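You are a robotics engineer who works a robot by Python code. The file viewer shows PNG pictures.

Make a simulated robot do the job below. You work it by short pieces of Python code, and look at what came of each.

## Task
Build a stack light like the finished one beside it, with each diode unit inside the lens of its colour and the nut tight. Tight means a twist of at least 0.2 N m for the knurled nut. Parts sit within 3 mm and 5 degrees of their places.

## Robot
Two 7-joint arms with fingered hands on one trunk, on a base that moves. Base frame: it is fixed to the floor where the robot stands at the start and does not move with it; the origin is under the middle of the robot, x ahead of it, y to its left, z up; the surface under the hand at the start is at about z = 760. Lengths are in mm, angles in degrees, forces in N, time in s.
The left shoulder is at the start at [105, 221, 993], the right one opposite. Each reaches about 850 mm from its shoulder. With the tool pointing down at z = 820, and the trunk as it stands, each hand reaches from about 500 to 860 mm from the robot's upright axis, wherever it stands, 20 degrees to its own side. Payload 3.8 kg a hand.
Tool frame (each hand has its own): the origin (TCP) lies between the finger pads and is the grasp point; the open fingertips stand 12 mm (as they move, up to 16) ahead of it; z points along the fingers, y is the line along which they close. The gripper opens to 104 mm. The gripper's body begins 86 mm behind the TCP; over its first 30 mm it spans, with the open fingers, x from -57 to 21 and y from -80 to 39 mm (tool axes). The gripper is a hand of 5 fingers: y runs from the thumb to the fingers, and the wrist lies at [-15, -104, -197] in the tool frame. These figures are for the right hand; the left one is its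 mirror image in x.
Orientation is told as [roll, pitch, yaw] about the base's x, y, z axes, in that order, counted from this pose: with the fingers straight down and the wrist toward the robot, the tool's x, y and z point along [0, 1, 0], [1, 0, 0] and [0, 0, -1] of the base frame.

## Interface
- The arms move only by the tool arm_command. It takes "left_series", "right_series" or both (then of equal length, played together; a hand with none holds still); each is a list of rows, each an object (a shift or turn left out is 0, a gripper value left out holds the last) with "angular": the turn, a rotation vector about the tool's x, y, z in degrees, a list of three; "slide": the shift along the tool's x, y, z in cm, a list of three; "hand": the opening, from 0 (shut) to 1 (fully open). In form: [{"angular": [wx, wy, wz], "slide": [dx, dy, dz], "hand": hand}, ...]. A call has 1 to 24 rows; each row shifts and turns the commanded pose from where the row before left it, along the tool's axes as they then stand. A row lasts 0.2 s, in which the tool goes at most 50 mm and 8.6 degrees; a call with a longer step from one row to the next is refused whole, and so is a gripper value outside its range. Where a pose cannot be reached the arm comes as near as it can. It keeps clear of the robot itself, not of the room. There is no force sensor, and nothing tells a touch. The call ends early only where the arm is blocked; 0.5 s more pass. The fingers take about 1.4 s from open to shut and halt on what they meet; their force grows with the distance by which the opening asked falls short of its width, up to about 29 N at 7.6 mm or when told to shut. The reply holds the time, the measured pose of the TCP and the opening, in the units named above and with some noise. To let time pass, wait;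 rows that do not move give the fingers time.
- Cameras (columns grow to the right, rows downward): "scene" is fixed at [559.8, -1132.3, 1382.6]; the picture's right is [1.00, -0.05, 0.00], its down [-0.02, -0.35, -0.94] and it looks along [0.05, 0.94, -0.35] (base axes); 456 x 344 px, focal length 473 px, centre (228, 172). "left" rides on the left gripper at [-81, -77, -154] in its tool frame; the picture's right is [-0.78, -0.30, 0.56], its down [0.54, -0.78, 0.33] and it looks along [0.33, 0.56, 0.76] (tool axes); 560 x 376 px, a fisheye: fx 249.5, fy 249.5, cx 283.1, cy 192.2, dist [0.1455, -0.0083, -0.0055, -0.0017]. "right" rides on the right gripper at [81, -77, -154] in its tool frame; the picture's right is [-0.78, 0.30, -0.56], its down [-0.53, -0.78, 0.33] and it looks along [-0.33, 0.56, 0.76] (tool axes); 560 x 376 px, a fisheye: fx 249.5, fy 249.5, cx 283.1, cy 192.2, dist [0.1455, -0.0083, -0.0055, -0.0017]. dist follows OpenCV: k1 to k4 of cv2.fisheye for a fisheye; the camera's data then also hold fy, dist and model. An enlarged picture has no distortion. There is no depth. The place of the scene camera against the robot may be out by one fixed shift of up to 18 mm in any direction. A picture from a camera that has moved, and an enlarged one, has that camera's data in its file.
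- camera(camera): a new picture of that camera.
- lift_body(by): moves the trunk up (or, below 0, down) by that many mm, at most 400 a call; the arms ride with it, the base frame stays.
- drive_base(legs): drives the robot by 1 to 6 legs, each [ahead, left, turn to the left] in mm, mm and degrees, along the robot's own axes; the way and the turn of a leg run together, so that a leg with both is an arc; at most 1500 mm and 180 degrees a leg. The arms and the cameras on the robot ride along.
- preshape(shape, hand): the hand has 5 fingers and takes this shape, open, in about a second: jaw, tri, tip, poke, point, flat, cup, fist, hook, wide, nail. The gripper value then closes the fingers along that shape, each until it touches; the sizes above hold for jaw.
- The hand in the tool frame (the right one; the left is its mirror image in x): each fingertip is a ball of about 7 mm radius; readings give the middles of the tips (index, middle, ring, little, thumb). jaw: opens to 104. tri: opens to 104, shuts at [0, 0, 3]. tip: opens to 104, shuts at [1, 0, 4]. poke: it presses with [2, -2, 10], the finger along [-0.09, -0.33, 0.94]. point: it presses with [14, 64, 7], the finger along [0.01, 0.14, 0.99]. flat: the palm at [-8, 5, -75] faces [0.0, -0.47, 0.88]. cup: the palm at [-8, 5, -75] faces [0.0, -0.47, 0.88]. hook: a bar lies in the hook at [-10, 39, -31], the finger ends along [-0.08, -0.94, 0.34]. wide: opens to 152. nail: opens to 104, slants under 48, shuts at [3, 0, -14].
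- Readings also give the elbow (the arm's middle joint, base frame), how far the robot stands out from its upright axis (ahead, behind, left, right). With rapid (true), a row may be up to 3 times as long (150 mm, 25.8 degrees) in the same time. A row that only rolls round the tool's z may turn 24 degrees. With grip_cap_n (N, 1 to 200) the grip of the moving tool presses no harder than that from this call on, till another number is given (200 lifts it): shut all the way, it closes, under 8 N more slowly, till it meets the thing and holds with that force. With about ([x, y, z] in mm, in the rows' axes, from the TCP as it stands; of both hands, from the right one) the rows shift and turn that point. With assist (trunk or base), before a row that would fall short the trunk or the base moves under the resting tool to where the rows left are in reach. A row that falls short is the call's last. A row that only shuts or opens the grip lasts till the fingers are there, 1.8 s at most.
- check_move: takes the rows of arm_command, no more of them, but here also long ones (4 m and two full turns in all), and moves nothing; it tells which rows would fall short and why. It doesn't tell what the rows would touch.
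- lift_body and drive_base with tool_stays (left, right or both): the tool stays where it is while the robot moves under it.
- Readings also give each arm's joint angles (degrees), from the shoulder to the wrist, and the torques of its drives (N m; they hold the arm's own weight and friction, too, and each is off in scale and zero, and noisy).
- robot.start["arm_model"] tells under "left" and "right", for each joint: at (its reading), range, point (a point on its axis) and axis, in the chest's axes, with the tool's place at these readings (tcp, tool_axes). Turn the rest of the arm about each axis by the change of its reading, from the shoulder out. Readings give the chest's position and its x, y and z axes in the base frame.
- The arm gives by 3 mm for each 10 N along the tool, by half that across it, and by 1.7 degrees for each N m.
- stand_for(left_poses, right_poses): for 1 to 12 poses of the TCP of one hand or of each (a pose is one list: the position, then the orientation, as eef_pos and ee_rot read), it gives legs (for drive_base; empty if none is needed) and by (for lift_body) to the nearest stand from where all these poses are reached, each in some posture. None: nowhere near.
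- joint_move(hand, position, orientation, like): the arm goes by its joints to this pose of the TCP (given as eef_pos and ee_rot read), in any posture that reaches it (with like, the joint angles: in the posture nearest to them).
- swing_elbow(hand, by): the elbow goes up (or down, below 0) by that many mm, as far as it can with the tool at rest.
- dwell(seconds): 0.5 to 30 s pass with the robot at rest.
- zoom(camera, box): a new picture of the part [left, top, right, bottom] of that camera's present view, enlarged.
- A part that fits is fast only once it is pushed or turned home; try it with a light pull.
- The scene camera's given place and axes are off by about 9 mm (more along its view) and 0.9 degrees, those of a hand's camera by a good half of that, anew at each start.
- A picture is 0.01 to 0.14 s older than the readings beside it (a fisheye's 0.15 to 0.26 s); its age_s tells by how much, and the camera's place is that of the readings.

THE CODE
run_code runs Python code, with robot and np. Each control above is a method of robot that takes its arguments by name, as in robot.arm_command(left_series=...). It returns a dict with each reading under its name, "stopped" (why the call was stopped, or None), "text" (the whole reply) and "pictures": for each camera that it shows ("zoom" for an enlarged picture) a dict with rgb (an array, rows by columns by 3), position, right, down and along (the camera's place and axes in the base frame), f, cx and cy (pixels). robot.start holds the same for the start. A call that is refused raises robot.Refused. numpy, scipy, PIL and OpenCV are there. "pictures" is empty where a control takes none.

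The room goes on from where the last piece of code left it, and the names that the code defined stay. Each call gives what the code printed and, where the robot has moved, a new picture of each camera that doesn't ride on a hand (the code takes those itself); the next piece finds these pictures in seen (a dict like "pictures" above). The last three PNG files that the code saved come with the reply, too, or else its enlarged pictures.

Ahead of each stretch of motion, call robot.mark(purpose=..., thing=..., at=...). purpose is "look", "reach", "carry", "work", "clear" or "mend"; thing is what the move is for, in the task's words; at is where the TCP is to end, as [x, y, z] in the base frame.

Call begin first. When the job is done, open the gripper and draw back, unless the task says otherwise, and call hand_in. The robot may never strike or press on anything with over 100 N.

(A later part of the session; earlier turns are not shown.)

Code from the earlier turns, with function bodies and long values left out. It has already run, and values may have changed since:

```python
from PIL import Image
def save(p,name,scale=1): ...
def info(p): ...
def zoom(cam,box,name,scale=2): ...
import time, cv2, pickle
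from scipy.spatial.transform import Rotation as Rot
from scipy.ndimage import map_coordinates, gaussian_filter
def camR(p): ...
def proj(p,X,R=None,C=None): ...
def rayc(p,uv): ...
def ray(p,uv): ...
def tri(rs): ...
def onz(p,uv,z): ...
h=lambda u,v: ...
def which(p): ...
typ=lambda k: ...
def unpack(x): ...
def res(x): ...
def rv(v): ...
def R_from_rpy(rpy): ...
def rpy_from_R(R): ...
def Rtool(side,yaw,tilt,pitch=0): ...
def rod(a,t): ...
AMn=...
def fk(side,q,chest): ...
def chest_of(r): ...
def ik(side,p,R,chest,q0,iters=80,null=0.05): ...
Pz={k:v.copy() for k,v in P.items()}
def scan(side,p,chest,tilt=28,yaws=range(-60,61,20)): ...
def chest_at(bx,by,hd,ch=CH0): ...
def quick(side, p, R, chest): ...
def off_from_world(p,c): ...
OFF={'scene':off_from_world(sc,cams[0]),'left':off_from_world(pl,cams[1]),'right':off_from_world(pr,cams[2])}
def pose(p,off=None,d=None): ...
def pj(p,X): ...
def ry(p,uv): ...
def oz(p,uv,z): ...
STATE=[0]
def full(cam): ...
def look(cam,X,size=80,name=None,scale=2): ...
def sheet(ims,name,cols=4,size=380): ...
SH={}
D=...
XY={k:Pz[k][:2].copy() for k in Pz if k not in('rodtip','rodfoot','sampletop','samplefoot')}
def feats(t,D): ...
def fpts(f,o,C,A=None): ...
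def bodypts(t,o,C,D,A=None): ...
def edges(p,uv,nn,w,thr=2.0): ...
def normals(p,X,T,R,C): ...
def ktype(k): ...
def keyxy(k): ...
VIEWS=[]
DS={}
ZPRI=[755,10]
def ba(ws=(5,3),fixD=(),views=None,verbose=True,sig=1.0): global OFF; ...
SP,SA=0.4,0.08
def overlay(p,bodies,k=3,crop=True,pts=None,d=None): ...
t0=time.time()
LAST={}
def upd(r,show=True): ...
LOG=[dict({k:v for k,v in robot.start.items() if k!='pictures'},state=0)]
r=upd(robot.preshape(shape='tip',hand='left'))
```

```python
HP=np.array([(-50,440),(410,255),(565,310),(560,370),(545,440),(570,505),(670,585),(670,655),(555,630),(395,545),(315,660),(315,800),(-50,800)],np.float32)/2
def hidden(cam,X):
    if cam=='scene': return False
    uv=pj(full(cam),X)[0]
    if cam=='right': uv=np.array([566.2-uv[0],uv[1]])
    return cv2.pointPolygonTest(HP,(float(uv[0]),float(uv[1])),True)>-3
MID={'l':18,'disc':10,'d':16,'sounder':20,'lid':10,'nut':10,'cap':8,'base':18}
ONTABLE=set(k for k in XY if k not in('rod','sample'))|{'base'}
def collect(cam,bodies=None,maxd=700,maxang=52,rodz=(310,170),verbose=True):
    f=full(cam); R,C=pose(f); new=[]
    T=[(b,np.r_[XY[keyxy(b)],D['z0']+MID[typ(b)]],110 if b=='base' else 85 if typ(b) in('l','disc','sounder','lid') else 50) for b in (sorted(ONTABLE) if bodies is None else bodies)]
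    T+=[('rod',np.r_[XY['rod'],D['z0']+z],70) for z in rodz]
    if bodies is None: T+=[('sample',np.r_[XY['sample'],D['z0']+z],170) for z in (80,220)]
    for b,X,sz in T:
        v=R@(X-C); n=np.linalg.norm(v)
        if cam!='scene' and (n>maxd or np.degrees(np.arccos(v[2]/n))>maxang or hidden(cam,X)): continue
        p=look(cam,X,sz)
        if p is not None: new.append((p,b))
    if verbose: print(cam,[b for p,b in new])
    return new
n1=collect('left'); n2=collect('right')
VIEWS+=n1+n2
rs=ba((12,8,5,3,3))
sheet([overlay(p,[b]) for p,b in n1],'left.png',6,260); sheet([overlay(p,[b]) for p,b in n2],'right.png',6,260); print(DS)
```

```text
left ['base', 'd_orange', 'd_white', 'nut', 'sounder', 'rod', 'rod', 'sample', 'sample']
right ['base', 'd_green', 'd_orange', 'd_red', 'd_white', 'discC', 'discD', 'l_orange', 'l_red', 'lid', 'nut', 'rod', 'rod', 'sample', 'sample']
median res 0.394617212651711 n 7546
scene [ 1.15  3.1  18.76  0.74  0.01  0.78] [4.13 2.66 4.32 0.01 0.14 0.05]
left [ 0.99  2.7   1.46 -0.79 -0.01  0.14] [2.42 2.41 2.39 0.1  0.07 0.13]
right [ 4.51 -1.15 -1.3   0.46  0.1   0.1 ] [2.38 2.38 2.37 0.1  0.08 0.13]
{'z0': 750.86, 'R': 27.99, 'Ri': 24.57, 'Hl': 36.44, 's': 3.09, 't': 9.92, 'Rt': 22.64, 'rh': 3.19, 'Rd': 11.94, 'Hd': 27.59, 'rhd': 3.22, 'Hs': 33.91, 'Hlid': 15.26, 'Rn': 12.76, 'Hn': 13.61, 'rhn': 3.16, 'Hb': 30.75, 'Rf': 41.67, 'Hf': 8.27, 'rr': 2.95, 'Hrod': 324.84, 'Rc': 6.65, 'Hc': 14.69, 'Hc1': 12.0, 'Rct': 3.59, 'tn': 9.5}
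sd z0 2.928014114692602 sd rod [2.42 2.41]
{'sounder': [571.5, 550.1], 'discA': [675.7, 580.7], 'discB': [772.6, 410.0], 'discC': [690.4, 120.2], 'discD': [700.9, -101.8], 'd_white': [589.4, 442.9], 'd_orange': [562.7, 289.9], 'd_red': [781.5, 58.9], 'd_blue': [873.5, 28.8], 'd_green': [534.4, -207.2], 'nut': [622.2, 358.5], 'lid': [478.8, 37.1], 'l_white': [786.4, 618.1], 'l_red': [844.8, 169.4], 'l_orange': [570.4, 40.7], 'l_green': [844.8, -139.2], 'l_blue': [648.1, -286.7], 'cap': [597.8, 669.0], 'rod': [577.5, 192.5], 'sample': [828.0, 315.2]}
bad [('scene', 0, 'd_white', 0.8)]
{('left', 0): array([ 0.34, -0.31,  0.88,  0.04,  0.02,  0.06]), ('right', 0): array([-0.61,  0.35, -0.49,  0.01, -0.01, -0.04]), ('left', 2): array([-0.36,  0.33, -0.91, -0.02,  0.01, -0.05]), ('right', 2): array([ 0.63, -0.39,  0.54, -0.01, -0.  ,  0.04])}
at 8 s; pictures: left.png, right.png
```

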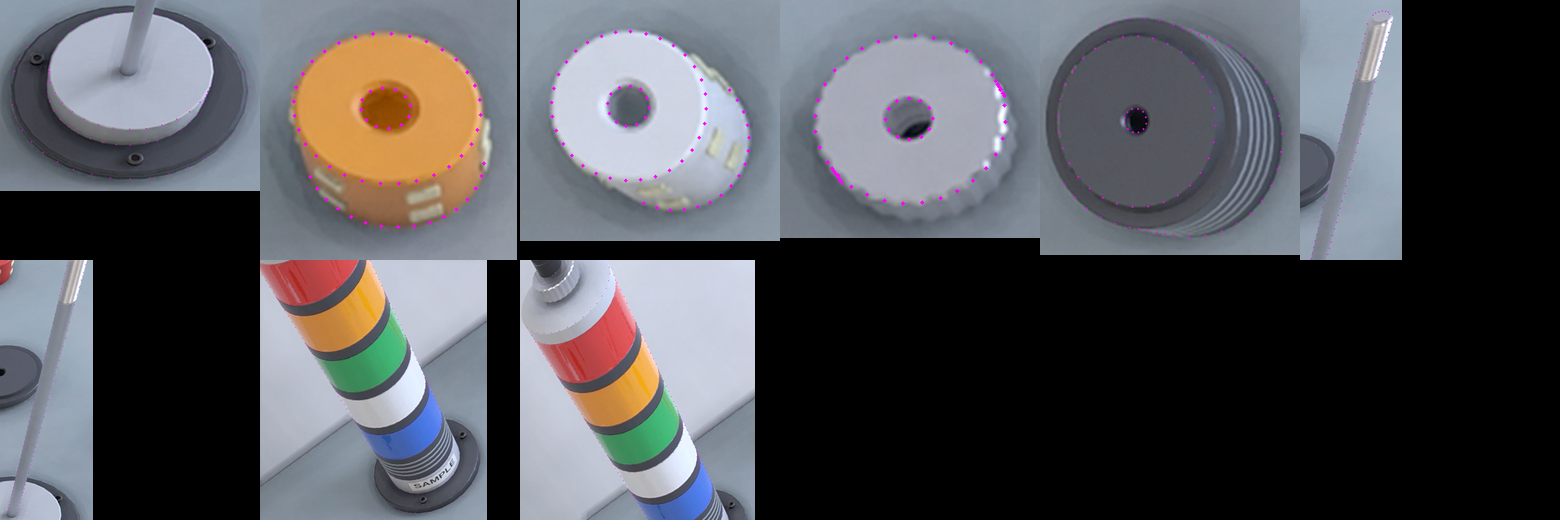

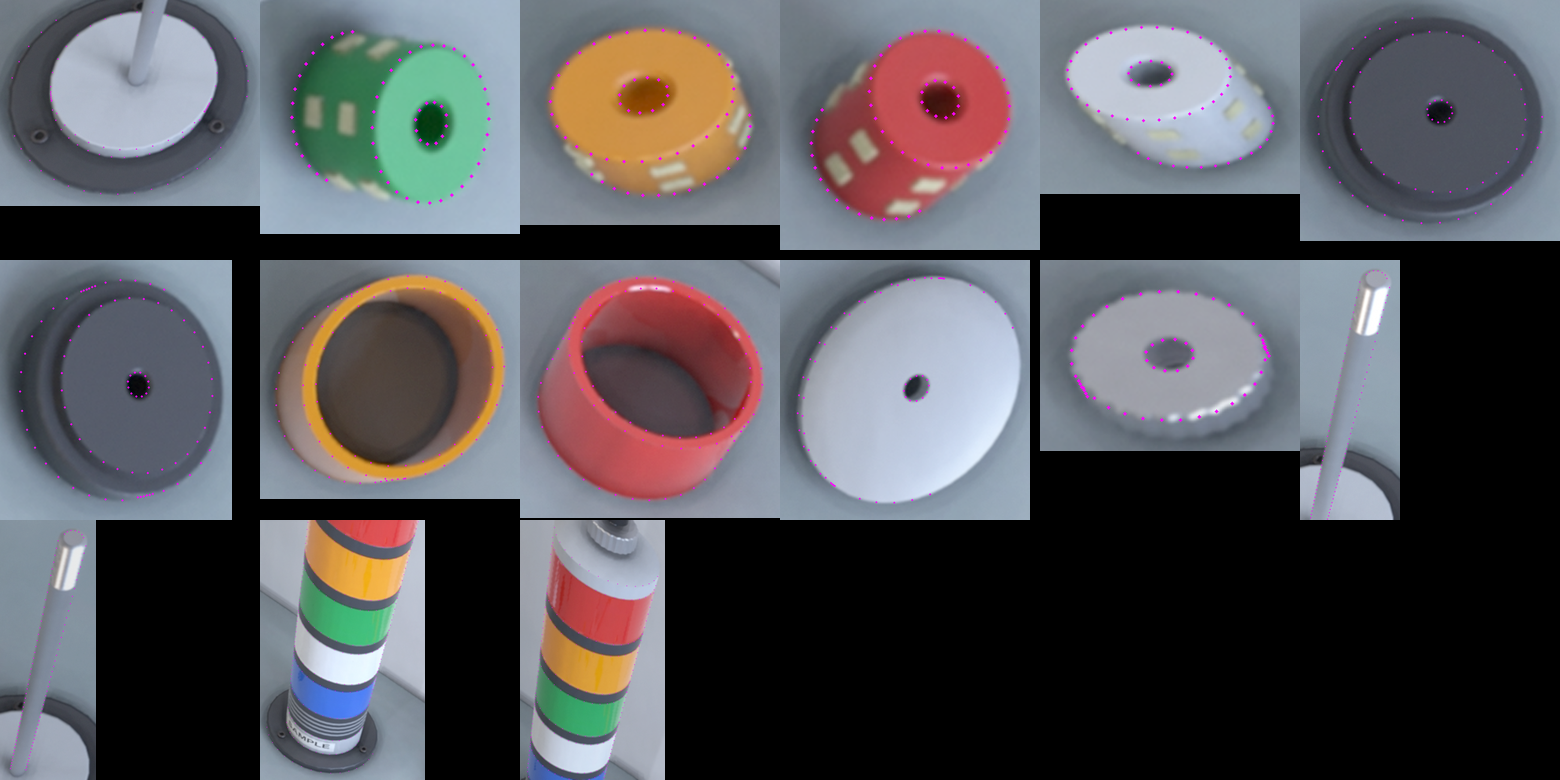

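```python
from scipy.spatial.transform import Slerp
SP,SA=0.6,0.06
def meas(side,r=None):
    r=r or LAST; return np.array(r[side+'_eef_pos']),R_from_rpy(r[side+'_ee_rot'])
CMD={s:meas(s) for s in ('left','right')}
for s in CMD: CMD[s]=((CMD[s][0]+fk(s,LAST[s+'_joint angles'],chest_at(70.4,98.7,0.0))[0])/2,CMD[s][1]); print(CMD[s][0])
HAND={'left':1.0,'right':1.0}
def smooth_path(pts,rad=60):
    pts=[np.array(p,float) for p in pts]; out=[pts[0]]; idx=[0]
    for i in range(1,len(pts)-1):
        a,b,c=pts[i-1:i+2]; la,lc=np.linalg.norm(a-b),np.linalg.norm(c-b); ri=rad[i-1] if np.ndim(rad) else rad
        p0=b+(a-b)/max(la,1e-9)*min(ri,la*(0.5 if i>1 else 0.95)); p1=b+(c-b)/max(lc,1e-9)*min(ri,lc*(0.5 if i<len(pts)-2 else 0.95))
        out+=[out[-1]+(p0-out[-1])*t for t in np.linspace(0,1,20)[1:]]
        idx.append(len(out)+9); out+=[(1-t)**2*p0+2*t*(1-t)*b+t*t*p1 for t in np.linspace(0,1,21)[1:]]
    out+=[out[-1]+(pts[-1]-out[-1])*t for t in np.linspace(0,1,20)[1:]]; idx.append(len(out)-1)
    return np.array(out),idx
def plan(side,wps,v=45,v0=14,v1=10,rad=60,n=None,acc=14,va=7.5):
    """wps: (position, R or None, hand or None[, speed cap up to here]); gives poses, one a row"""
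    p0,Rr=CMD[side]; Ps=[p0]+[np.array(w[0],float) for w in wps]; path,idx=smooth_path(Ps,rad)
    s=np.r_[0,np.cumsum(np.linalg.norm(np.diff(path,axis=0),axis=1)+1e-4)]; sk=s[idx]
    kR=[(0,Rr)]+[(sk[i+1],w[1]) for i,w in enumerate(wps) if w[1] is not None]; kH=[(0,HAND[side])]+[(sk[i+1],w[2]) for i,w in enumerate(wps) if w[2] is not None]
    if kR[-1][0]<s[-1]: kR.append((s[-1],kR[-1][1]))
    sl=Slerp([k[0] for k in kR],Rot.from_matrix([k[1] for k in kR]))
    g=np.linspace(0,s[-1],600); ds=g[1]; Rg=sl(g); dr=np.degrees((Rg[:-1].inv()*Rg[1:]).magnitude())/ds
    cap=np.full(600,float(v))
    for i,w in enumerate(wps):
        if len(w)>3: cap[(g>=sk[i])&(g<=sk[i+1])]=min(v,w[3])
    cap[1:]=np.minimum(cap[1:],va/np.maximum(dr,1e-9)); cap[0]=min(cap[1],v0*0.6); cap[-1]=min(cap[-1],v1*0.6)
    for i in range(1,600): cap[i]=min(cap[i],np.sqrt(cap[i-1]**2+2*acc*ds))
    for i in range(598,-1,-1): cap[i]=min(cap[i],np.sqrt(cap[i+1]**2+2*acc*ds))
    T=np.r_[0,np.cumsum(2*ds/(cap[1:]+cap[:-1]))]; N=max(int(np.ceil(T[-1])),n or 1)
    ss=np.clip(np.interp(np.linspace(0,T[-1],N+1)[1:],T,g),0,s[-1])
    return [(np.array([np.interp(x,s,path[:,k]) for k in range(3)]),sl(x).as_matrix(),float(np.interp(x,*zip(*kH)))) for x in ss]
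def torows(side,poses,start=None):
    p,R=start or CMD[side]; rows=[]; hp=HAND[side]
    for q,Q,hd in poses:
        row={'slide':(R.T@(q-p)/10).tolist(),'angular':np.degrees(Rot.from_matrix(R.T@Q).as_rotvec()).tolist()}
        if hd is not None and abs(hd-hp)>1e-6: row['hand']=float(np.clip(hd,0,1)); hp=hd
        rows.append(row); p,R=q,Q
    return rows
def spheres(side,p,R,w):
    a=w/2+7; S=np.array([(0,a,4,8),(3,a*.6+28,-18,10),(8,a*.3+38,-42,11),(12,32,-68,12),(0,-a,4,8),(0,-a*.8-14,-24,11),(0,-a*.4-28,-52,14),(0,-36,-85,20),(-9,-2,-46,9),(-25,-6,-52,9),(-38,-9,-56,9),(-9,25,-35,11),(-27,22,-38,11),(-44,15,-45,11),(-15,15,-75,22),(-40,10,-75,20),(-15,-25,-112,36),(-15,-71,-153,45),(-15,-104,-197,55),(81,-77,-154,25)],float)
    if side=='left': S[:,0]*=-1
    return np.c_[p+S[:,:3]@R.T,S[:,3]]
WALL=912.; STACKTOP=[781.]
def clearance(side,poses,skip=()):
    q=np.array(LAST[side+'_joint angles']); ch=chest_of(LAST); worst={}; mm=1e9; z0=D['z0']
    obst={'rod':(XY['rod'],3,z0+325),'stack':(XY['rod'],28,STACKTOP[0]),'sample':(XY['sample'],28,z0+330)}
    for k in ONTABLE-{'base'}: obst[k]=(XY[k],{'d':13,'nut':13,'cap':7}.get(typ(k),28),z0+{'l':37,'d':28,'sounder':37}.get(typ(k),16))
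    for i,(p,R,hd) in enumerate(poses):
        q,e,a,pts=ik(side,p,R,ch,q,iters=30,null=0.02); mm=min(mm,(q-AMn[side]['rng'][:,0]).min(),(AMn[side]['rng'][:,1]-q).min())
        S=spheres(side,p,R,max(hd*98,24)); S=np.vstack([S]+[np.r_[pts[3]*t+pts[5]*(1-t),55] for t in (.25,.5,.75,1)])
        c={'table':(S[:,2]-S[:,3]-z0).min(),'wall':(WALL-S[:,0]-S[:,3]).min(),'ik':100-10*e-10*a}
        for k,(xy,r,zt) in obst.items():
            dh=np.maximum(np.linalg.norm(S[:,:2]-xy,axis=1)-r,0); c[k]=(np.hypot(dh,np.maximum(S[:,2]-zt,0))-S[:,3]).min()
        for k,v in c.items():
            if k not in skip and v<worst.get(k,(1e9,))[0]: worst[k]=(round(float(v)),i)
    print(side,len(poses),'rows; joint margin',round(mm),'; near:',{k:v for k,v in worst.items() if v[0]<40},'q',q.round(0))
    return worst
def check(side,poses):
    r=robot.check_move(**{side+'_series':torows(side,poses[:24])}); print(r['text']); return r
def run(left=None,right=None,**kw):
    L={s:list(v) for s,v in (('left',left),('right',right)) if v}; N=max(map(len,L.values()))
    for s in L: L[s]+=[L[s][-1]]*(N-len(L[s]))
    for a in range(0,N,24):
        args={s+'_series':torows(s,L[s][a:a+24]) for s in L}
        r=upd(robot.arm_command(**args,**kw))
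        for s in L:
            q,Q,hd=L[s][a:a+24][-1]; CMD[s]=(q,Q); HAND[s]=hd; m,M=meas(s)
            print(f"t={r['time_s']} {s} at {m} off {m-q} rot {np.degrees(Rot.from_matrix(M@Q.T).as_rotvec())} open {r[s+'_opening']} tips {r[s+'_fingertips'][0]} {r[s+'_fingertips'][4]}")
        if r.get('stopped') or any(np.linalg.norm(meas(s)[0]-CMD[s][0])>6 for s in L): print(r['text']); raise RuntimeError('move fell short')
    return r
TILT=28
Rg=Rtool('left',15,TILT); g=np.r_[XY['sounder'],D['z0']+24]
poses=plan('left',[(g+[0,0,150],Rg,0.78),(g+[0,0,55],None,None)]); clearance('left',poses); check('left',poses)
print(poses[-1][0]+Rg@np.array(LAST['left_fingertips'][0]),poses[-1][0]+Rg@np.array(LAST['left_fingertips'][4]))
for uv in [(h(620,340)),(h(1000,40))]: print(oz(full('left'),uv,D['z0']))
```

```text
[ 493.42  440.91 1220.14]
[ 552.29   72.72 1190.9 ]
left 12 rows; joint margin 0 ; near: {'sounder': (34, 11)} q [115. 107. -94. 109. 103. -49.  21.]
every row is in reach
left fingertips at the last pose, as now bent (base frame): [[628.0, 564.0, 828.0], [560.0, 578.0, 867.0], [552.0, 594.0, 867.0], [548.0, 607.0, 867.0], [514.0, 533.0, 828.0]]
[627.09 563.9  827.83] [514.99 534.11 828.49]
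[870.38 524.18 750.86]
[ 929.32 -232.95  750.86]
at 10 s; pictures: scene
```

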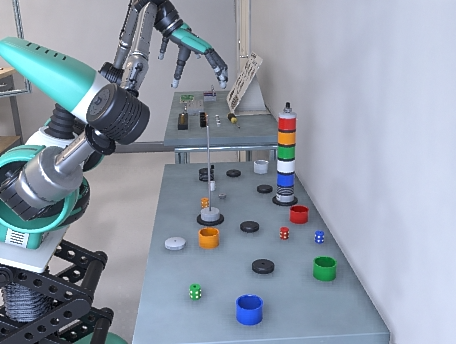

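```python
def wallx(y): return 870.4+(524-y)*0.078
robot.mark(purpose='reach',thing='sounder',at=g.tolist())
r=run(left=poses); print(r['text'])
save(full('left'),'l.png',2)
n1=collect('left',maxd=520); VIEWS+=n1
rs=ba((20,12,8,5,3,3))
sheet([overlay(p,[b]) for p,b in n1],'left.png',5,300); print(DS)
```

```text
t=13.6 left at [571.5 549.3 829.5] off [ 0.03 -0.81 -0.36] rot [ 0.03 -0.1  -0.  ] open 82.0 tips [-0.4, 47.2, 4.2] [0.5, -47.0, 2.9]
time_s: 13.6
left_eef_pos: [571.5, 549.3, 829.5]
left_ee_rot: [-28.0, -0.1, 15.0]
left_opening: 82.0
left_shape: tip
left_fingertips: [[-0.4, 47.2, 4.2], [8.4, -3.4, -46.1], [23.9, -7.4, -54.9], [36.9, -8.6, -62.0], [0.5, -47.0, 2.9]]
left_joint angles: [128.5, 108.6, -102.7, 109.6, 99.8, -53.1, 22.1]
left_joint torques: [5.05, -3.8, 7.88, 1.32, 0.24, 0.83, 0.11]
left_elbow: [114.9, 603.2, 962.7]
right_eef_pos: [552.4, 71.9, 1190.6]
right_ee_rot: [0.0, 0.0, 0.0]
right_opening: 103.8
right_shape: jaw
right_fingertips: [[6.0, 58.0, 3.5], [-11.4, 59.0, 4.4], [-27.6, 59.4, 0.4], [-42.6, 56.7, -19.7], [-1.1, -59.4, 2.0]]
right_joint angles: [147.7, 17.7, -64.3, 79.2, -94.4, 115.6, -119.3]
right_joint torques: [11.9, 1.22, 4.99, -2.54, -0.72, -0.43, 0.01]
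right_elbow: [393.4, -186.6, 1171.2]
left joints allow a turn about the tool's z of: [140.0, -170.0]
trunk travel left (down, up): [-93.0, 363.0]
robot x, y, heading: [70.3, 98.5, -0.0]
stands out: [559.0, 379.0, 576.0, 362.0]
chest position: [139.0, 96.3, 1002.4]
chest axes: [[0.9398, -0.0013, -0.3417], [0.0013, 1.0, -0.0001], [0.3417, -0.0004, 0.9398]]
left ['d_orange', 'd_white', 'discB', 'l_white', 'nut', 'sample']
median res 0.4392208341235569 n 7908
scene [ 7.36 -0.27 24.53  0.73 -0.28  0.65] [3.66 1.57 2.65 0.01 0.11 0.04]
left [ 0.17  2.69  0.69 -1.1  -0.22 -0.14] [1.64 1.55 2.23 0.06 0.06 0.09]
right [ 4.1  -2.76 -2.27  0.63 -0.   -0.14] [1.36 1.93 2.13 0.08 0.06 0.09]
{'z0': 754.08, 'R': 27.91, 'Ri': 24.47, 'Hl': 36.2, 's': 1.57, 't': 10.03, 'Rt': 27.51, 'rh': 3.07, 'Rd': 11.92, 'Hd': 27.28, 'rhd': 3.19, 'Hs': 33.76, 'Hlid': 14.95, 'Rn': 12.72, 'Hn': 13.18, 'rhn': 3.12, 'Hb': 30.64, 'Rf': 41.57, 'Hf': 8.16, 'rr': 2.94, 'Hrod': 323.74, 'Rc': 6.62, 'Hc': 14.63, 'Hc1': 12.0, 'Rct': 3.58, 'tn': 9.5}
sd z0 1.6474326613675483 sd rod [2.25 1.39]
{'sounder': [569.0, 550.5], 'discA': [673.2, 582.3], 'discB': [770.8, 412.5], 'discC': [690.3, 123.0], 'discD': [701.8, -98.1], 'd_white': [587.6, 444.1], 'd_orange': [561.9, 291.4], 'd_red': [781.1, 62.3], 'd_blue': [873.1, 32.9], 'd_green': [536.4, -204.2], 'nut': [620.9, 360.2], 'lid': [479.6, 39.0], 'l_white': [782.8, 619.3], 'l_red': [843.7, 172.8], 'l_orange': [570.9, 43.1], 'l_green': [845.4, -134.8], 'l_blue': [650.1, -282.9], 'cap': [594.8, 668.5], 'rod': [577.1, 194.4], 'sample': [826.0, 318.0]}
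bad [('scene', 0, 'discA', 0.73), ('scene', 0, 'discB', 0.79), ('scene', 0, 'discC', 0.74), ('left', 0, 'sounder', 0.71), ('left', 0, 'discB', 0.76), ('left', 0, 'discC', 0.96), ('left', 0, 'discD', 0.82), ('right', 0, 'discB', 0.95), ('right', 0, 'discD', 0.79), ('right', 2, 'discD', 0.76), ('left', 3, 'd_orange', 0.95), ('left', 3, 'd_white', 0.92), ('left', 3, 'discB', 1.25), ('left', 3, 'l_white', 0.79), ('left', 3, 'nut', 1.81)]
{('left', 0): array([ 0.67, -0.31,  0.97, -0.07, -0.  , -0.07]), ('right', 0): array([-0.29,  0.33, -0.48,  0.01, -0.02, -0.03]), ('left', 2): array([-0.8 ,  0.16, -0.87, -0.11, -0.01, -0.18]), ('right', 2): array([ 0.35, -0.36,  0.62, -0.  ,  0.01,  0.04]), ('left', 3): array([ 0.05,  0.12, -0.22,  0.14,  0.19,  0.22])}
at 14 s; pictures: scene, l.png, left.png
```

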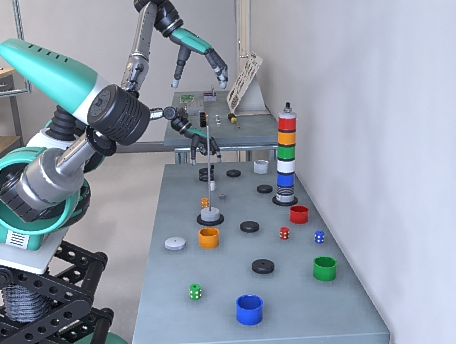

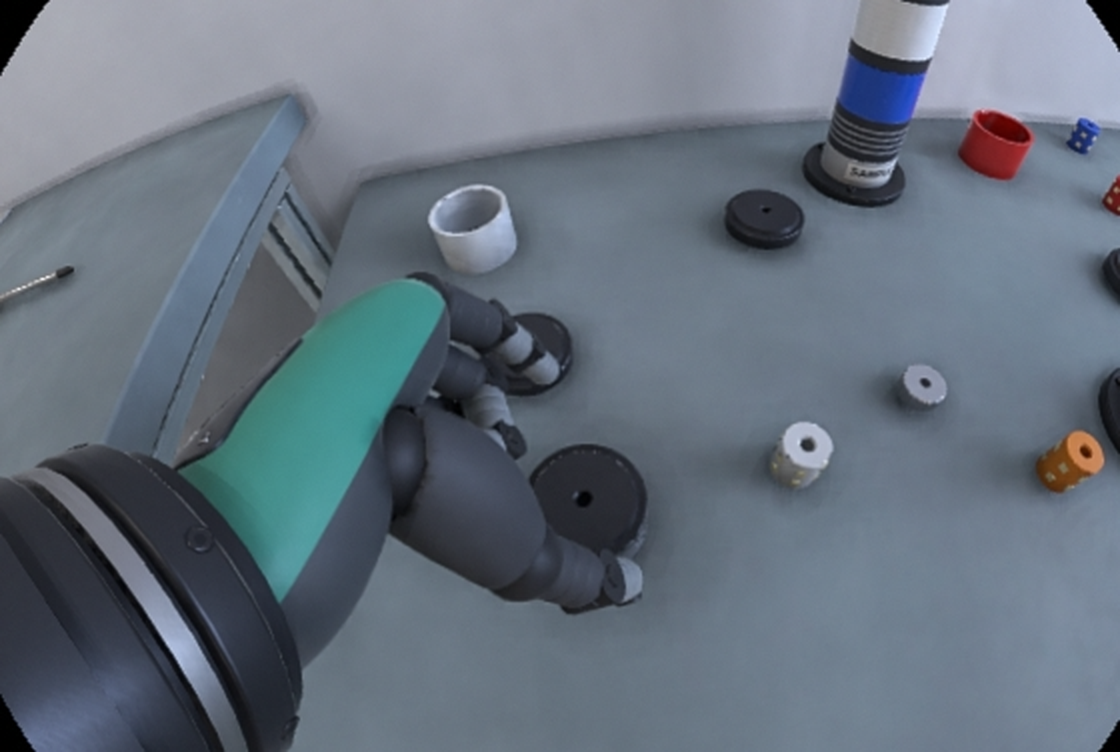

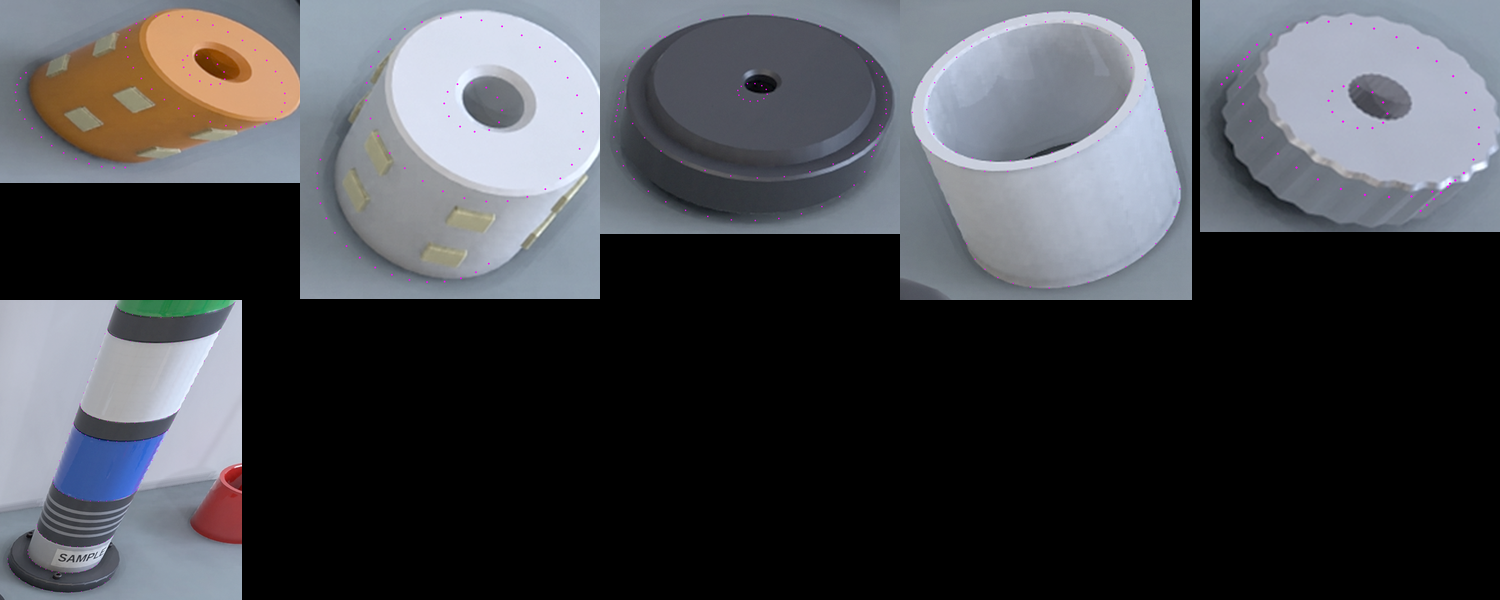

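```python
D.update({'z0': 750.86, 'R': 27.99, 'Ri': 24.57, 'Hl': 36.44, 's': 3.09, 't': 9.92, 'Rt': 22.64, 'rh': 3.19, 'Rd': 11.94, 'Hd': 27.59, 'rhd': 3.22, 'Hs': 33.91, 'Hlid': 15.26, 'Rn': 12.76, 'Hn': 13.61, 'rhn': 3.16, 'Hb': 30.75, 'Rf': 41.67, 'Hf': 8.27, 'rr': 2.95, 'Hrod': 324.84, 'Rc': 6.65, 'Hc': 14.69, 'Hc1': 12.0, 'Rct': 3.59, 'tn': 9.5})
XY.update({k:np.array(v) for k,v in {'sounder': [571.5, 550.1], 'discA': [675.7, 580.7], 'discB': [772.6, 410.0], 'discC': [690.4, 120.2], 'discD': [700.9, -101.8], 'd_white': [589.4, 442.9], 'd_orange': [562.7, 289.9], 'd_red': [781.5, 58.9], 'd_blue': [873.5, 28.8], 'd_green': [534.4, -207.2], 'nut': [622.2, 358.5], 'lid': [478.8, 37.1], 'l_white': [786.4, 618.1], 'l_red': [844.8, 169.4], 'l_orange': [570.4, 40.7], 'l_green': [844.8, -139.2], 'l_blue': [648.1, -286.7], 'cap': [597.8, 669.0], 'rod': [577.5, 192.5], 'sample': [828.0, 315.2]}.items()})
OFF={'scene':np.array([1.15,3.1,18.76,0.74,0.01,0.78]),'left':np.array([0.99,2.7,1.46,-0.79,-0.01,0.14]),'right':np.array([4.51,-1.15,-1.3,0.46,0.1,0.1])}
DS={('left', 0): np.array([ 0.34, -0.31,  0.88,  0.04,  0.02,  0.06]), ('right', 0): np.array([-0.61,  0.35, -0.49,  0.01, -0.01, -0.04]), ('left', 2): np.array([-0.36,  0.33, -0.91, -0.02,  0.01, -0.05]), ('right', 2): np.array([ 0.63, -0.39,  0.54, -0.01, -0.  ,  0.04])}
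def grads(p):
    if '_gr' not in p:
        g=[gaussian_filter(np.sqrt(p['rgb'][...,c].astype(np.float32)*128),1.2) for c in range(3)]
        gy=np.stack([np.gradient(a,axis=0) for a in g],-1); gx=np.stack([np.gradient(a,axis=1) for a in g],-1)
        p['_gr']=np.stack([(gx*gx).sum(-1),(gx*gy).sum(-1),(gy*gy).sum(-1)],-1).astype(np.float32)
    return p['_gr']
def coarse(p,uv,nn,S=40,scales=(0.98,0.99,1,1.01,1.02)):
    G=grads(p); H,W=G.shape[:2]; Gp=np.pad(G,((S+1,S+1),(S+1,S+1),(0,0))); best=(-1,)
    ins=(uv[:,0]>0)&(uv[:,0]<W)&(uv[:,1]>0)&(uv[:,1]<H)
    if ins.sum()<5: return uv,0,np.zeros(2)
    c=uv[ins].mean(0); dd=np.arange(-S,S+1); pri=np.exp(-0.5*(dd[:,None]**2+dd[None]**2)/(2.5*S)**2)
    for sc_ in scales:
        u=(uv-c)*sc_+c; A=np.zeros((2*S+1,2*S+1),np.float32)
        for (x,y),(a,b) in zip(u,nn):
            if 0<=x<W and 0<=y<H:
                B=Gp[int(y)+1:int(y)+2*S+2,int(x)+1:int(x)+2*S+2]
                al=B[...,0]*a*a+2*B[...,1]*a*b+B[...,2]*b*b; tot=B[...,0]+B[...,2]
                A+=np.minimum(np.sqrt(np.maximum(2*al-tot,0)),5)
        A*=pri; j,i=np.unravel_index(A.argmax(),A.shape)
        if A[j,i]>best[0]: best=(A[j,i],u+[i-S,j-S],np.array([i-S,j-S]))
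    return best[1],best[0]/ins.sum(),best[2]
def ba(ws=(3,3),new=(),S=40,fixD=(),views=None,verbose=True,sig=1.2):
    V=views or VIEWS; newid={id(p) for p,b in new}
    for wi,w in enumerate(ws):
        E=[]
        for p,b in V:
            R,C=pose(p,d=DS.get((p['cam'],p['state']))); X,T=bodypts(typ(b),np.r_[XY[keyxy(b)],D['z0']],C,D); uv,nn=normals(p,X,T,R,C)
            if wi==0 and id(p) in newid:
                uv,scv,sh=coarse(p,uv,nn,S)
                if verbose: print('  coarse',p['cam'],b,sh,round(float(scv),1))
            e,ok=edges(p,uv,nn,w); E.append((e,nn,ok))
        sts=sorted({(p['cam'],p['state']) for p,b in V if p['cam']!='scene'}); ks=sorted({keyxy(b) for p,b in V}); dk=[k for k in D if k not in fixD]; cs=['scene','left','right']
        x=np.r_[np.concatenate([OFF[c] for c in cs]),np.concatenate([DS.get(s,np.zeros(6)) for s in sts]),np.concatenate([XY[k] for k in ks]),[D[k] for k in dk]]
        i1=18;i2=i1+6*len(sts);i3=i2+2*len(ks)
        pm=x.copy(); ps=np.r_[[14]*3,[.6]*3,([3.5]*3+[.5]*3)*2,([SP]*3+[SA]*3)*len(sts),[50]*(2*len(ks)),[3]*len(dk)].astype(float); pm[:i2]=0
        pm[i3],ps[i3]=ZPRI
        def vres(x,j):
            p,b=V[j]; e,nn,ok=E[j]; ci=cs.index(p['cam']); DD=dict(D); DD.update(zip(dk,x[i3:])); ki=i2+2*ks.index(keyxy(b))
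            d=None if ci==0 else x[i1+6*sts.index((p['cam'],p['state'])):][:6]
            R,C=pose(p,x[6*ci:6*ci+6],d); X,T=bodypts(typ(b),np.r_[x[ki:ki+2],DD['z0']],C,DD)
            return ((proj(p,X,R,C)-e)*nn).sum(1)[ok]
        dep={}
        def deps(j):
            p,b=V[j]; ci=cs.index(p['cam']); I=list(range(6*ci,6*ci+6)); ki=i2+2*ks.index(keyxy(b)); I+=[ki,ki+1]
            if ci: a=i1+6*sts.index((p['cam'],p['state'])); I+=list(range(a,a+6))
            t=typ(b)
            if t not in dep: dep[t]=[i3+n for n,k in enumerate(dk) if k=='z0' or feats(t,dict(D,**{k:D[k]+1}))!=feats(t,D)]
            return I+dep[t]
        Js=[]
        for j in range(len(V)):
            r0=vres(x,j); I=deps(j); J=np.zeros((len(r0),len(I)))
            for n,i in enumerate(I): x2=x.copy(); x2[i]+=1e-3; J[:,n]=(vres(x2,j)-r0)/1e-3
            Js.append((I,J))
        for fs in ((30,15,8,4,2,1,1,1) if wi==0 and new else (1.5,1,1,1,1)):
            Hm=np.diag(1/ps**2); g=(x-pm)/ps**2; rs=[]
            for j,(I,J) in enumerate(Js):
                r=vres(x,j); wt=1/(1+(r/fs)**2)/sig**2; Hm[np.ix_(I,I)]+=J.T@(J*wt[:,None]); g[I]+=J.T@(wt*r); rs.append(r)
            x=x-np.linalg.solve(Hm,g)
        for i,c in enumerate(cs): OFF[c]=x[6*i:6*i+6].copy()
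        for i,s_ in enumerate(sts): DS[s_]=x[i1+6*i:i1+6*i+6].copy()
        for i,k in enumerate(ks): XY[k]=x[i2+2*i:i2+2*i+2].copy()
        D.update(zip(dk,map(float,x[i3:])))
    sd=np.sqrt(np.diag(np.linalg.inv(Hm)))
    if verbose:
        print('median res',np.median(abs(np.concatenate(rs))),'n',sum(map(len,rs)))
        for i,c in enumerate(cs): print(c,OFF[c],sd[6*i:6*i+6])
        print({k:round(v,2) for k,v in D.items()}); print('sd z0',sd[i3],'sd rod',sd[i2+2*ks.index('rod'):][:2] if 'rod' in ks else '')
        print({k:v.round(1).tolist() for k,v in XY.items()})
        print('bad',[(p['cam'],p['state'],b,round(float(np.median(abs(r))),2)) for (p,b),r in zip(V,rs) if len(r) and np.median(abs(r))>0.8])
    return rs
pS=look('left',np.r_[XY['sounder'],D['z0']+30],85); n1.append((pS,'sounder')); VIEWS.append(n1[-1])
rs=ba((3,3,3,3),new=n1,S=60)
sheet([overlay(p,[b]) for p,b in n1],'left.png',4,400); print(DS)
```

```text
coarse left d_orange [34 -7] 4.8
  coarse left d_white [ 33 -11] 4.8
  coarse left discB [ 21 -17] 3.7
  coarse left l_white [  9 -16] 4.5
  coarse left nut [ 32 -13] 4.0
  coarse left sample [ 15 -14] 4.2
  coarse left sounder [19 -6] 2.3
median res 0.40942752798158993 n 8097
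scene [ 0.85 -3.46 30.54  0.74 -0.01  0.78] [3.66 1.58 2.65 0.01 0.1  0.04]
left [-1.    1.13  0.96 -0.81 -0.01  0.13] [1.65 1.54 2.23 0.06 0.06 0.09]
right [ 4.35 -3.7  -3.14  0.49  0.1   0.1 ] [1.34 1.95 2.14 0.08 0.06 0.09]
{'z0': 758.67, 'R': 27.73, 'Ri': 24.35, 'Hl': 36.04, 's': 2.99, 't': 9.91, 'Rt': 22.45, 'rh': 3.17, 'Rd': 11.86, 'Hd': 27.19, 'rhd': 3.22, 'Hs': 33.68, 'Hlid': 15.05, 'Rn': 12.65, 'Hn': 13.33, 'rhn': 3.15, 'Hb': 30.31, 'Rf': 41.32, 'Hf': 8.13, 'rr': 2.91, 'Hrod': 321.8, 'Rc': 6.57, 'Hc': 14.44, 'Hc1': 12.0, 'Rct': 3.57, 'tn': 9.5}
sd z0 1.638722555283893 sd rod [2.26 1.4 ]
{'sounder': [571.2, 548.3], 'discA': [674.5, 578.6], 'discB': [770.7, 409.5], 'discC': [689.2, 122.3], 'discD': [699.6, -97.6], 'd_white': [589.0, 442.1], 'd_orange': [562.7, 290.5], 'd_red': [779.5, 61.6], 'd_blue': [870.7, 31.8], 'd_green': [534.8, -202.1], 'nut': [621.6, 358.5], 'lid': [479.5, 40.0], 'l_white': [784.1, 615.8], 'l_red': [842.2, 171.1], 'l_orange': [570.4, 43.5], 'l_green': [842.3, -134.7], 'l_blue': [647.4, -281.0], 'cap': [597.3, 666.3], 'rod': [577.3, 193.9], 'sample': [825.5, 315.6]}
bad [('scene', 0, 'd_white', 0.81), ('left', 3, 'discB', 0.89), ('left', 3, 'l_white', 0.83)]
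{('left', 0): array([ 0.68, -0.14,  0.98,  0.04,  0.  ,  0.07]), ('right', 0): array([-0.37,  0.72, -0.53,  0.01, -0.02, -0.04]), ('left', 2): array([-0.77, -0.19, -0.86, -0.04, -0.02, -0.06]), ('right', 2): array([ 0.44, -0.73,  0.71, -0.01,  0.01,  0.04]), ('left', 3): array([ 0.02,  0.28, -0.3 ,  0.  ,  0.02, -0.01])}
at 14 s; pictures: left.png
```

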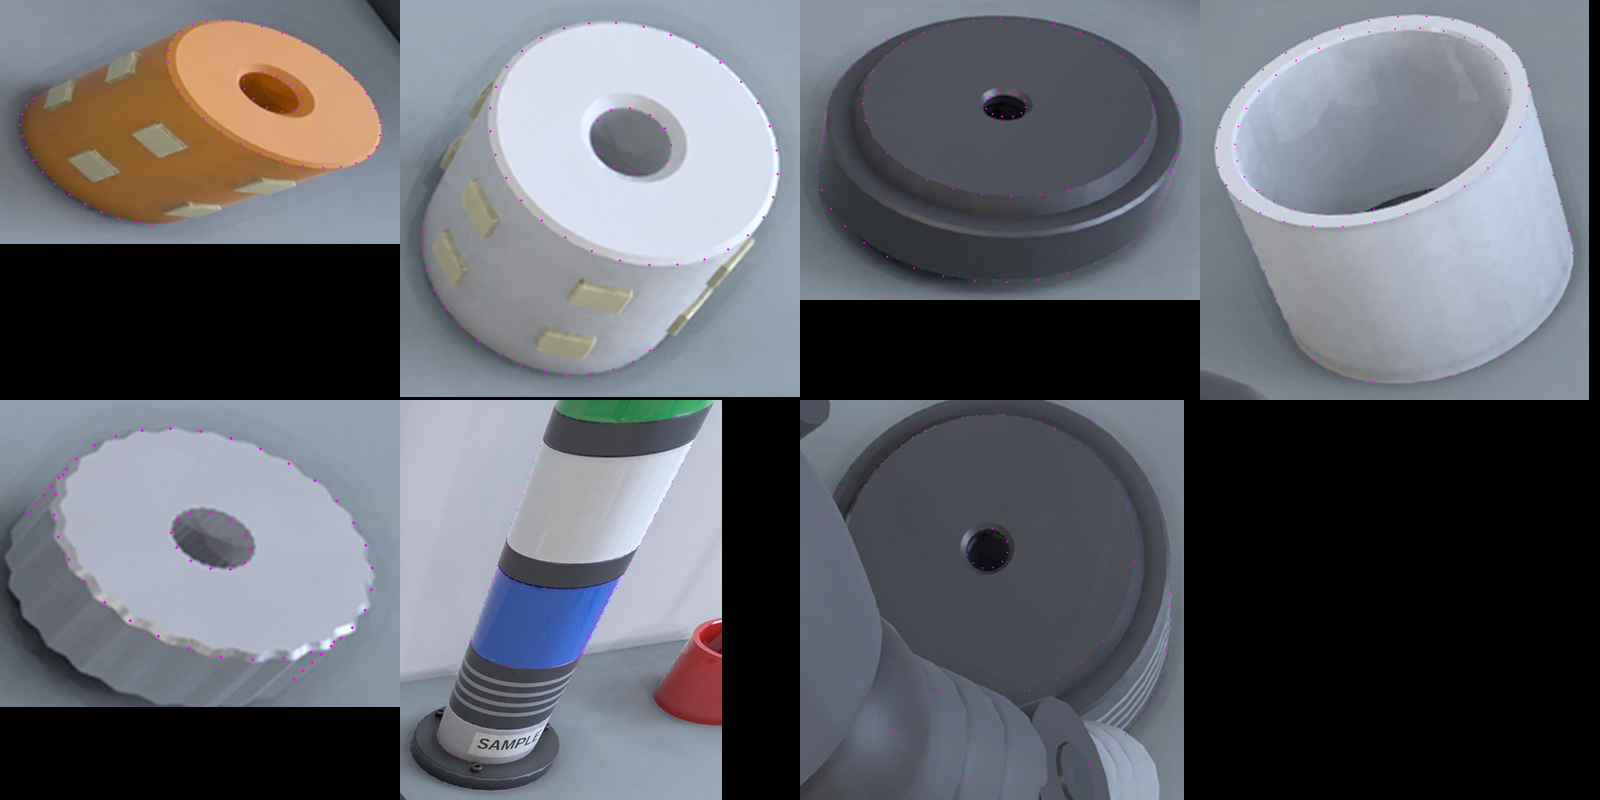

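```python
ZPRI=[760,3]
_f0=feats
def feats(t,D):
    R=D['R'];s=D['s'];tt=D['t']
    if t=='d': return [('c',D['Rd']-.15,D['Hd']-.15),('h',D['rhd'],D['Hd']-1),('n',D['Rd'],0.5)]
    if t=='disc': return [('c',D['Rt'],2*s+tt),('h',D['rh'],2*s+tt-0.7),('n',R,s+.3),('s',R,s+1,s+tt-1),('F',R,s+tt-.3)]
    if t=='sounder': return [('c',D['Rt'],D['Hs']+s),('h',D['rh'],D['Hs']+s-0.7),('n',R,.3),('s',R,1,D['Hs']-1),('F',R,D['Hs']-.3)]
    return _f0(t,D)
rs=ba((3,3))
def ballpts(c,C,r=7):
    d=c-C; d/=np.linalg.norm(d); a=np.cross(d,[0,0,1.]); a/=np.linalg.norm(a); b=np.cross(d,a); t=np.linspace(0,2*np.pi,30)
    return c+r*(np.cos(t)[:,None]*a+np.sin(t)[:,None]*b)
ims=[]
p_,R_=meas('left')
for i in (0,4):
    c=p_+R_@np.array(LAST['left_fingertips'][i]); p=look('left',c,50); ims.append(overlay(p,[],crop=False,pts=ballpts(c,pose(p)[1])))
p=look('scene',p_,150); ims.append(overlay(p,[],crop=False,pts=np.vstack([ballpts(p_+R_@np.array(LAST['left_fingertips'][i]),pose(p)[1]) for i in (0,4)])))
sheet(ims[:2],'a.png',2,800); Image.fromarray(ims[2]).save('b.png')
```

```text
median res 0.38106682935795827 n 8092
scene [ 1.05 -4.06 30.37  0.73 -0.03  0.77] [3.64 1.43 2.65 0.01 0.1  0.04]
left [-1.12  1.06  0.42 -0.82 -0.01  0.11] [1.65 1.54 2.07 0.06 0.06 0.09]
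right [ 4.64 -3.7  -3.57  0.5   0.09  0.08] [1.31 1.94 2.01 0.08 0.06 0.09]
{'z0': 759.07, 'R': 27.74, 'Ri': 24.34, 'Hl': 36.05, 's': 3.1, 't': 9.9, 'Rt': 22.45, 'rh': 3.2, 'Rd': 11.97, 'Hd': 27.7, 'rhd': 3.26, 'Hs': 33.77, 'Hlid': 15.14, 'Rn': 12.65, 'Hn': 13.43, 'rhn': 3.14, 'Hb': 30.32, 'Rf': 41.31, 'Hf': 8.22, 'rr': 2.91, 'Hrod': 321.86, 'Rc': 6.57, 'Hc': 14.44, 'Hc1': 12.0, 'Rct': 3.57, 'tn': 9.5}
sd z0 1.4528391845867321 sd rod [2.2 1.4]
{'sounder': [570.9, 548.3], 'discA': [674.2, 578.6], 'discB': [770.4, 409.6], 'discC': [689.0, 122.3], 'discD': [699.6, -97.6], 'd_white': [588.8, 442.1], 'd_orange': [562.4, 290.5], 'd_red': [779.3, 61.6], 'd_blue': [870.6, 31.9], 'd_green': [534.7, -202.2], 'nut': [621.3, 358.5], 'lid': [479.4, 39.9], 'l_white': [783.8, 615.9], 'l_red': [842.1, 171.2], 'l_orange': [570.3, 43.5], 'l_green': [842.3, -134.6], 'l_blue': [647.4, -280.9], 'cap': [597.0, 666.4], 'rod': [577.1, 193.9], 'sample': [825.3, 315.7]}
bad []
at 14 s; pictures: a.png, b.png
```

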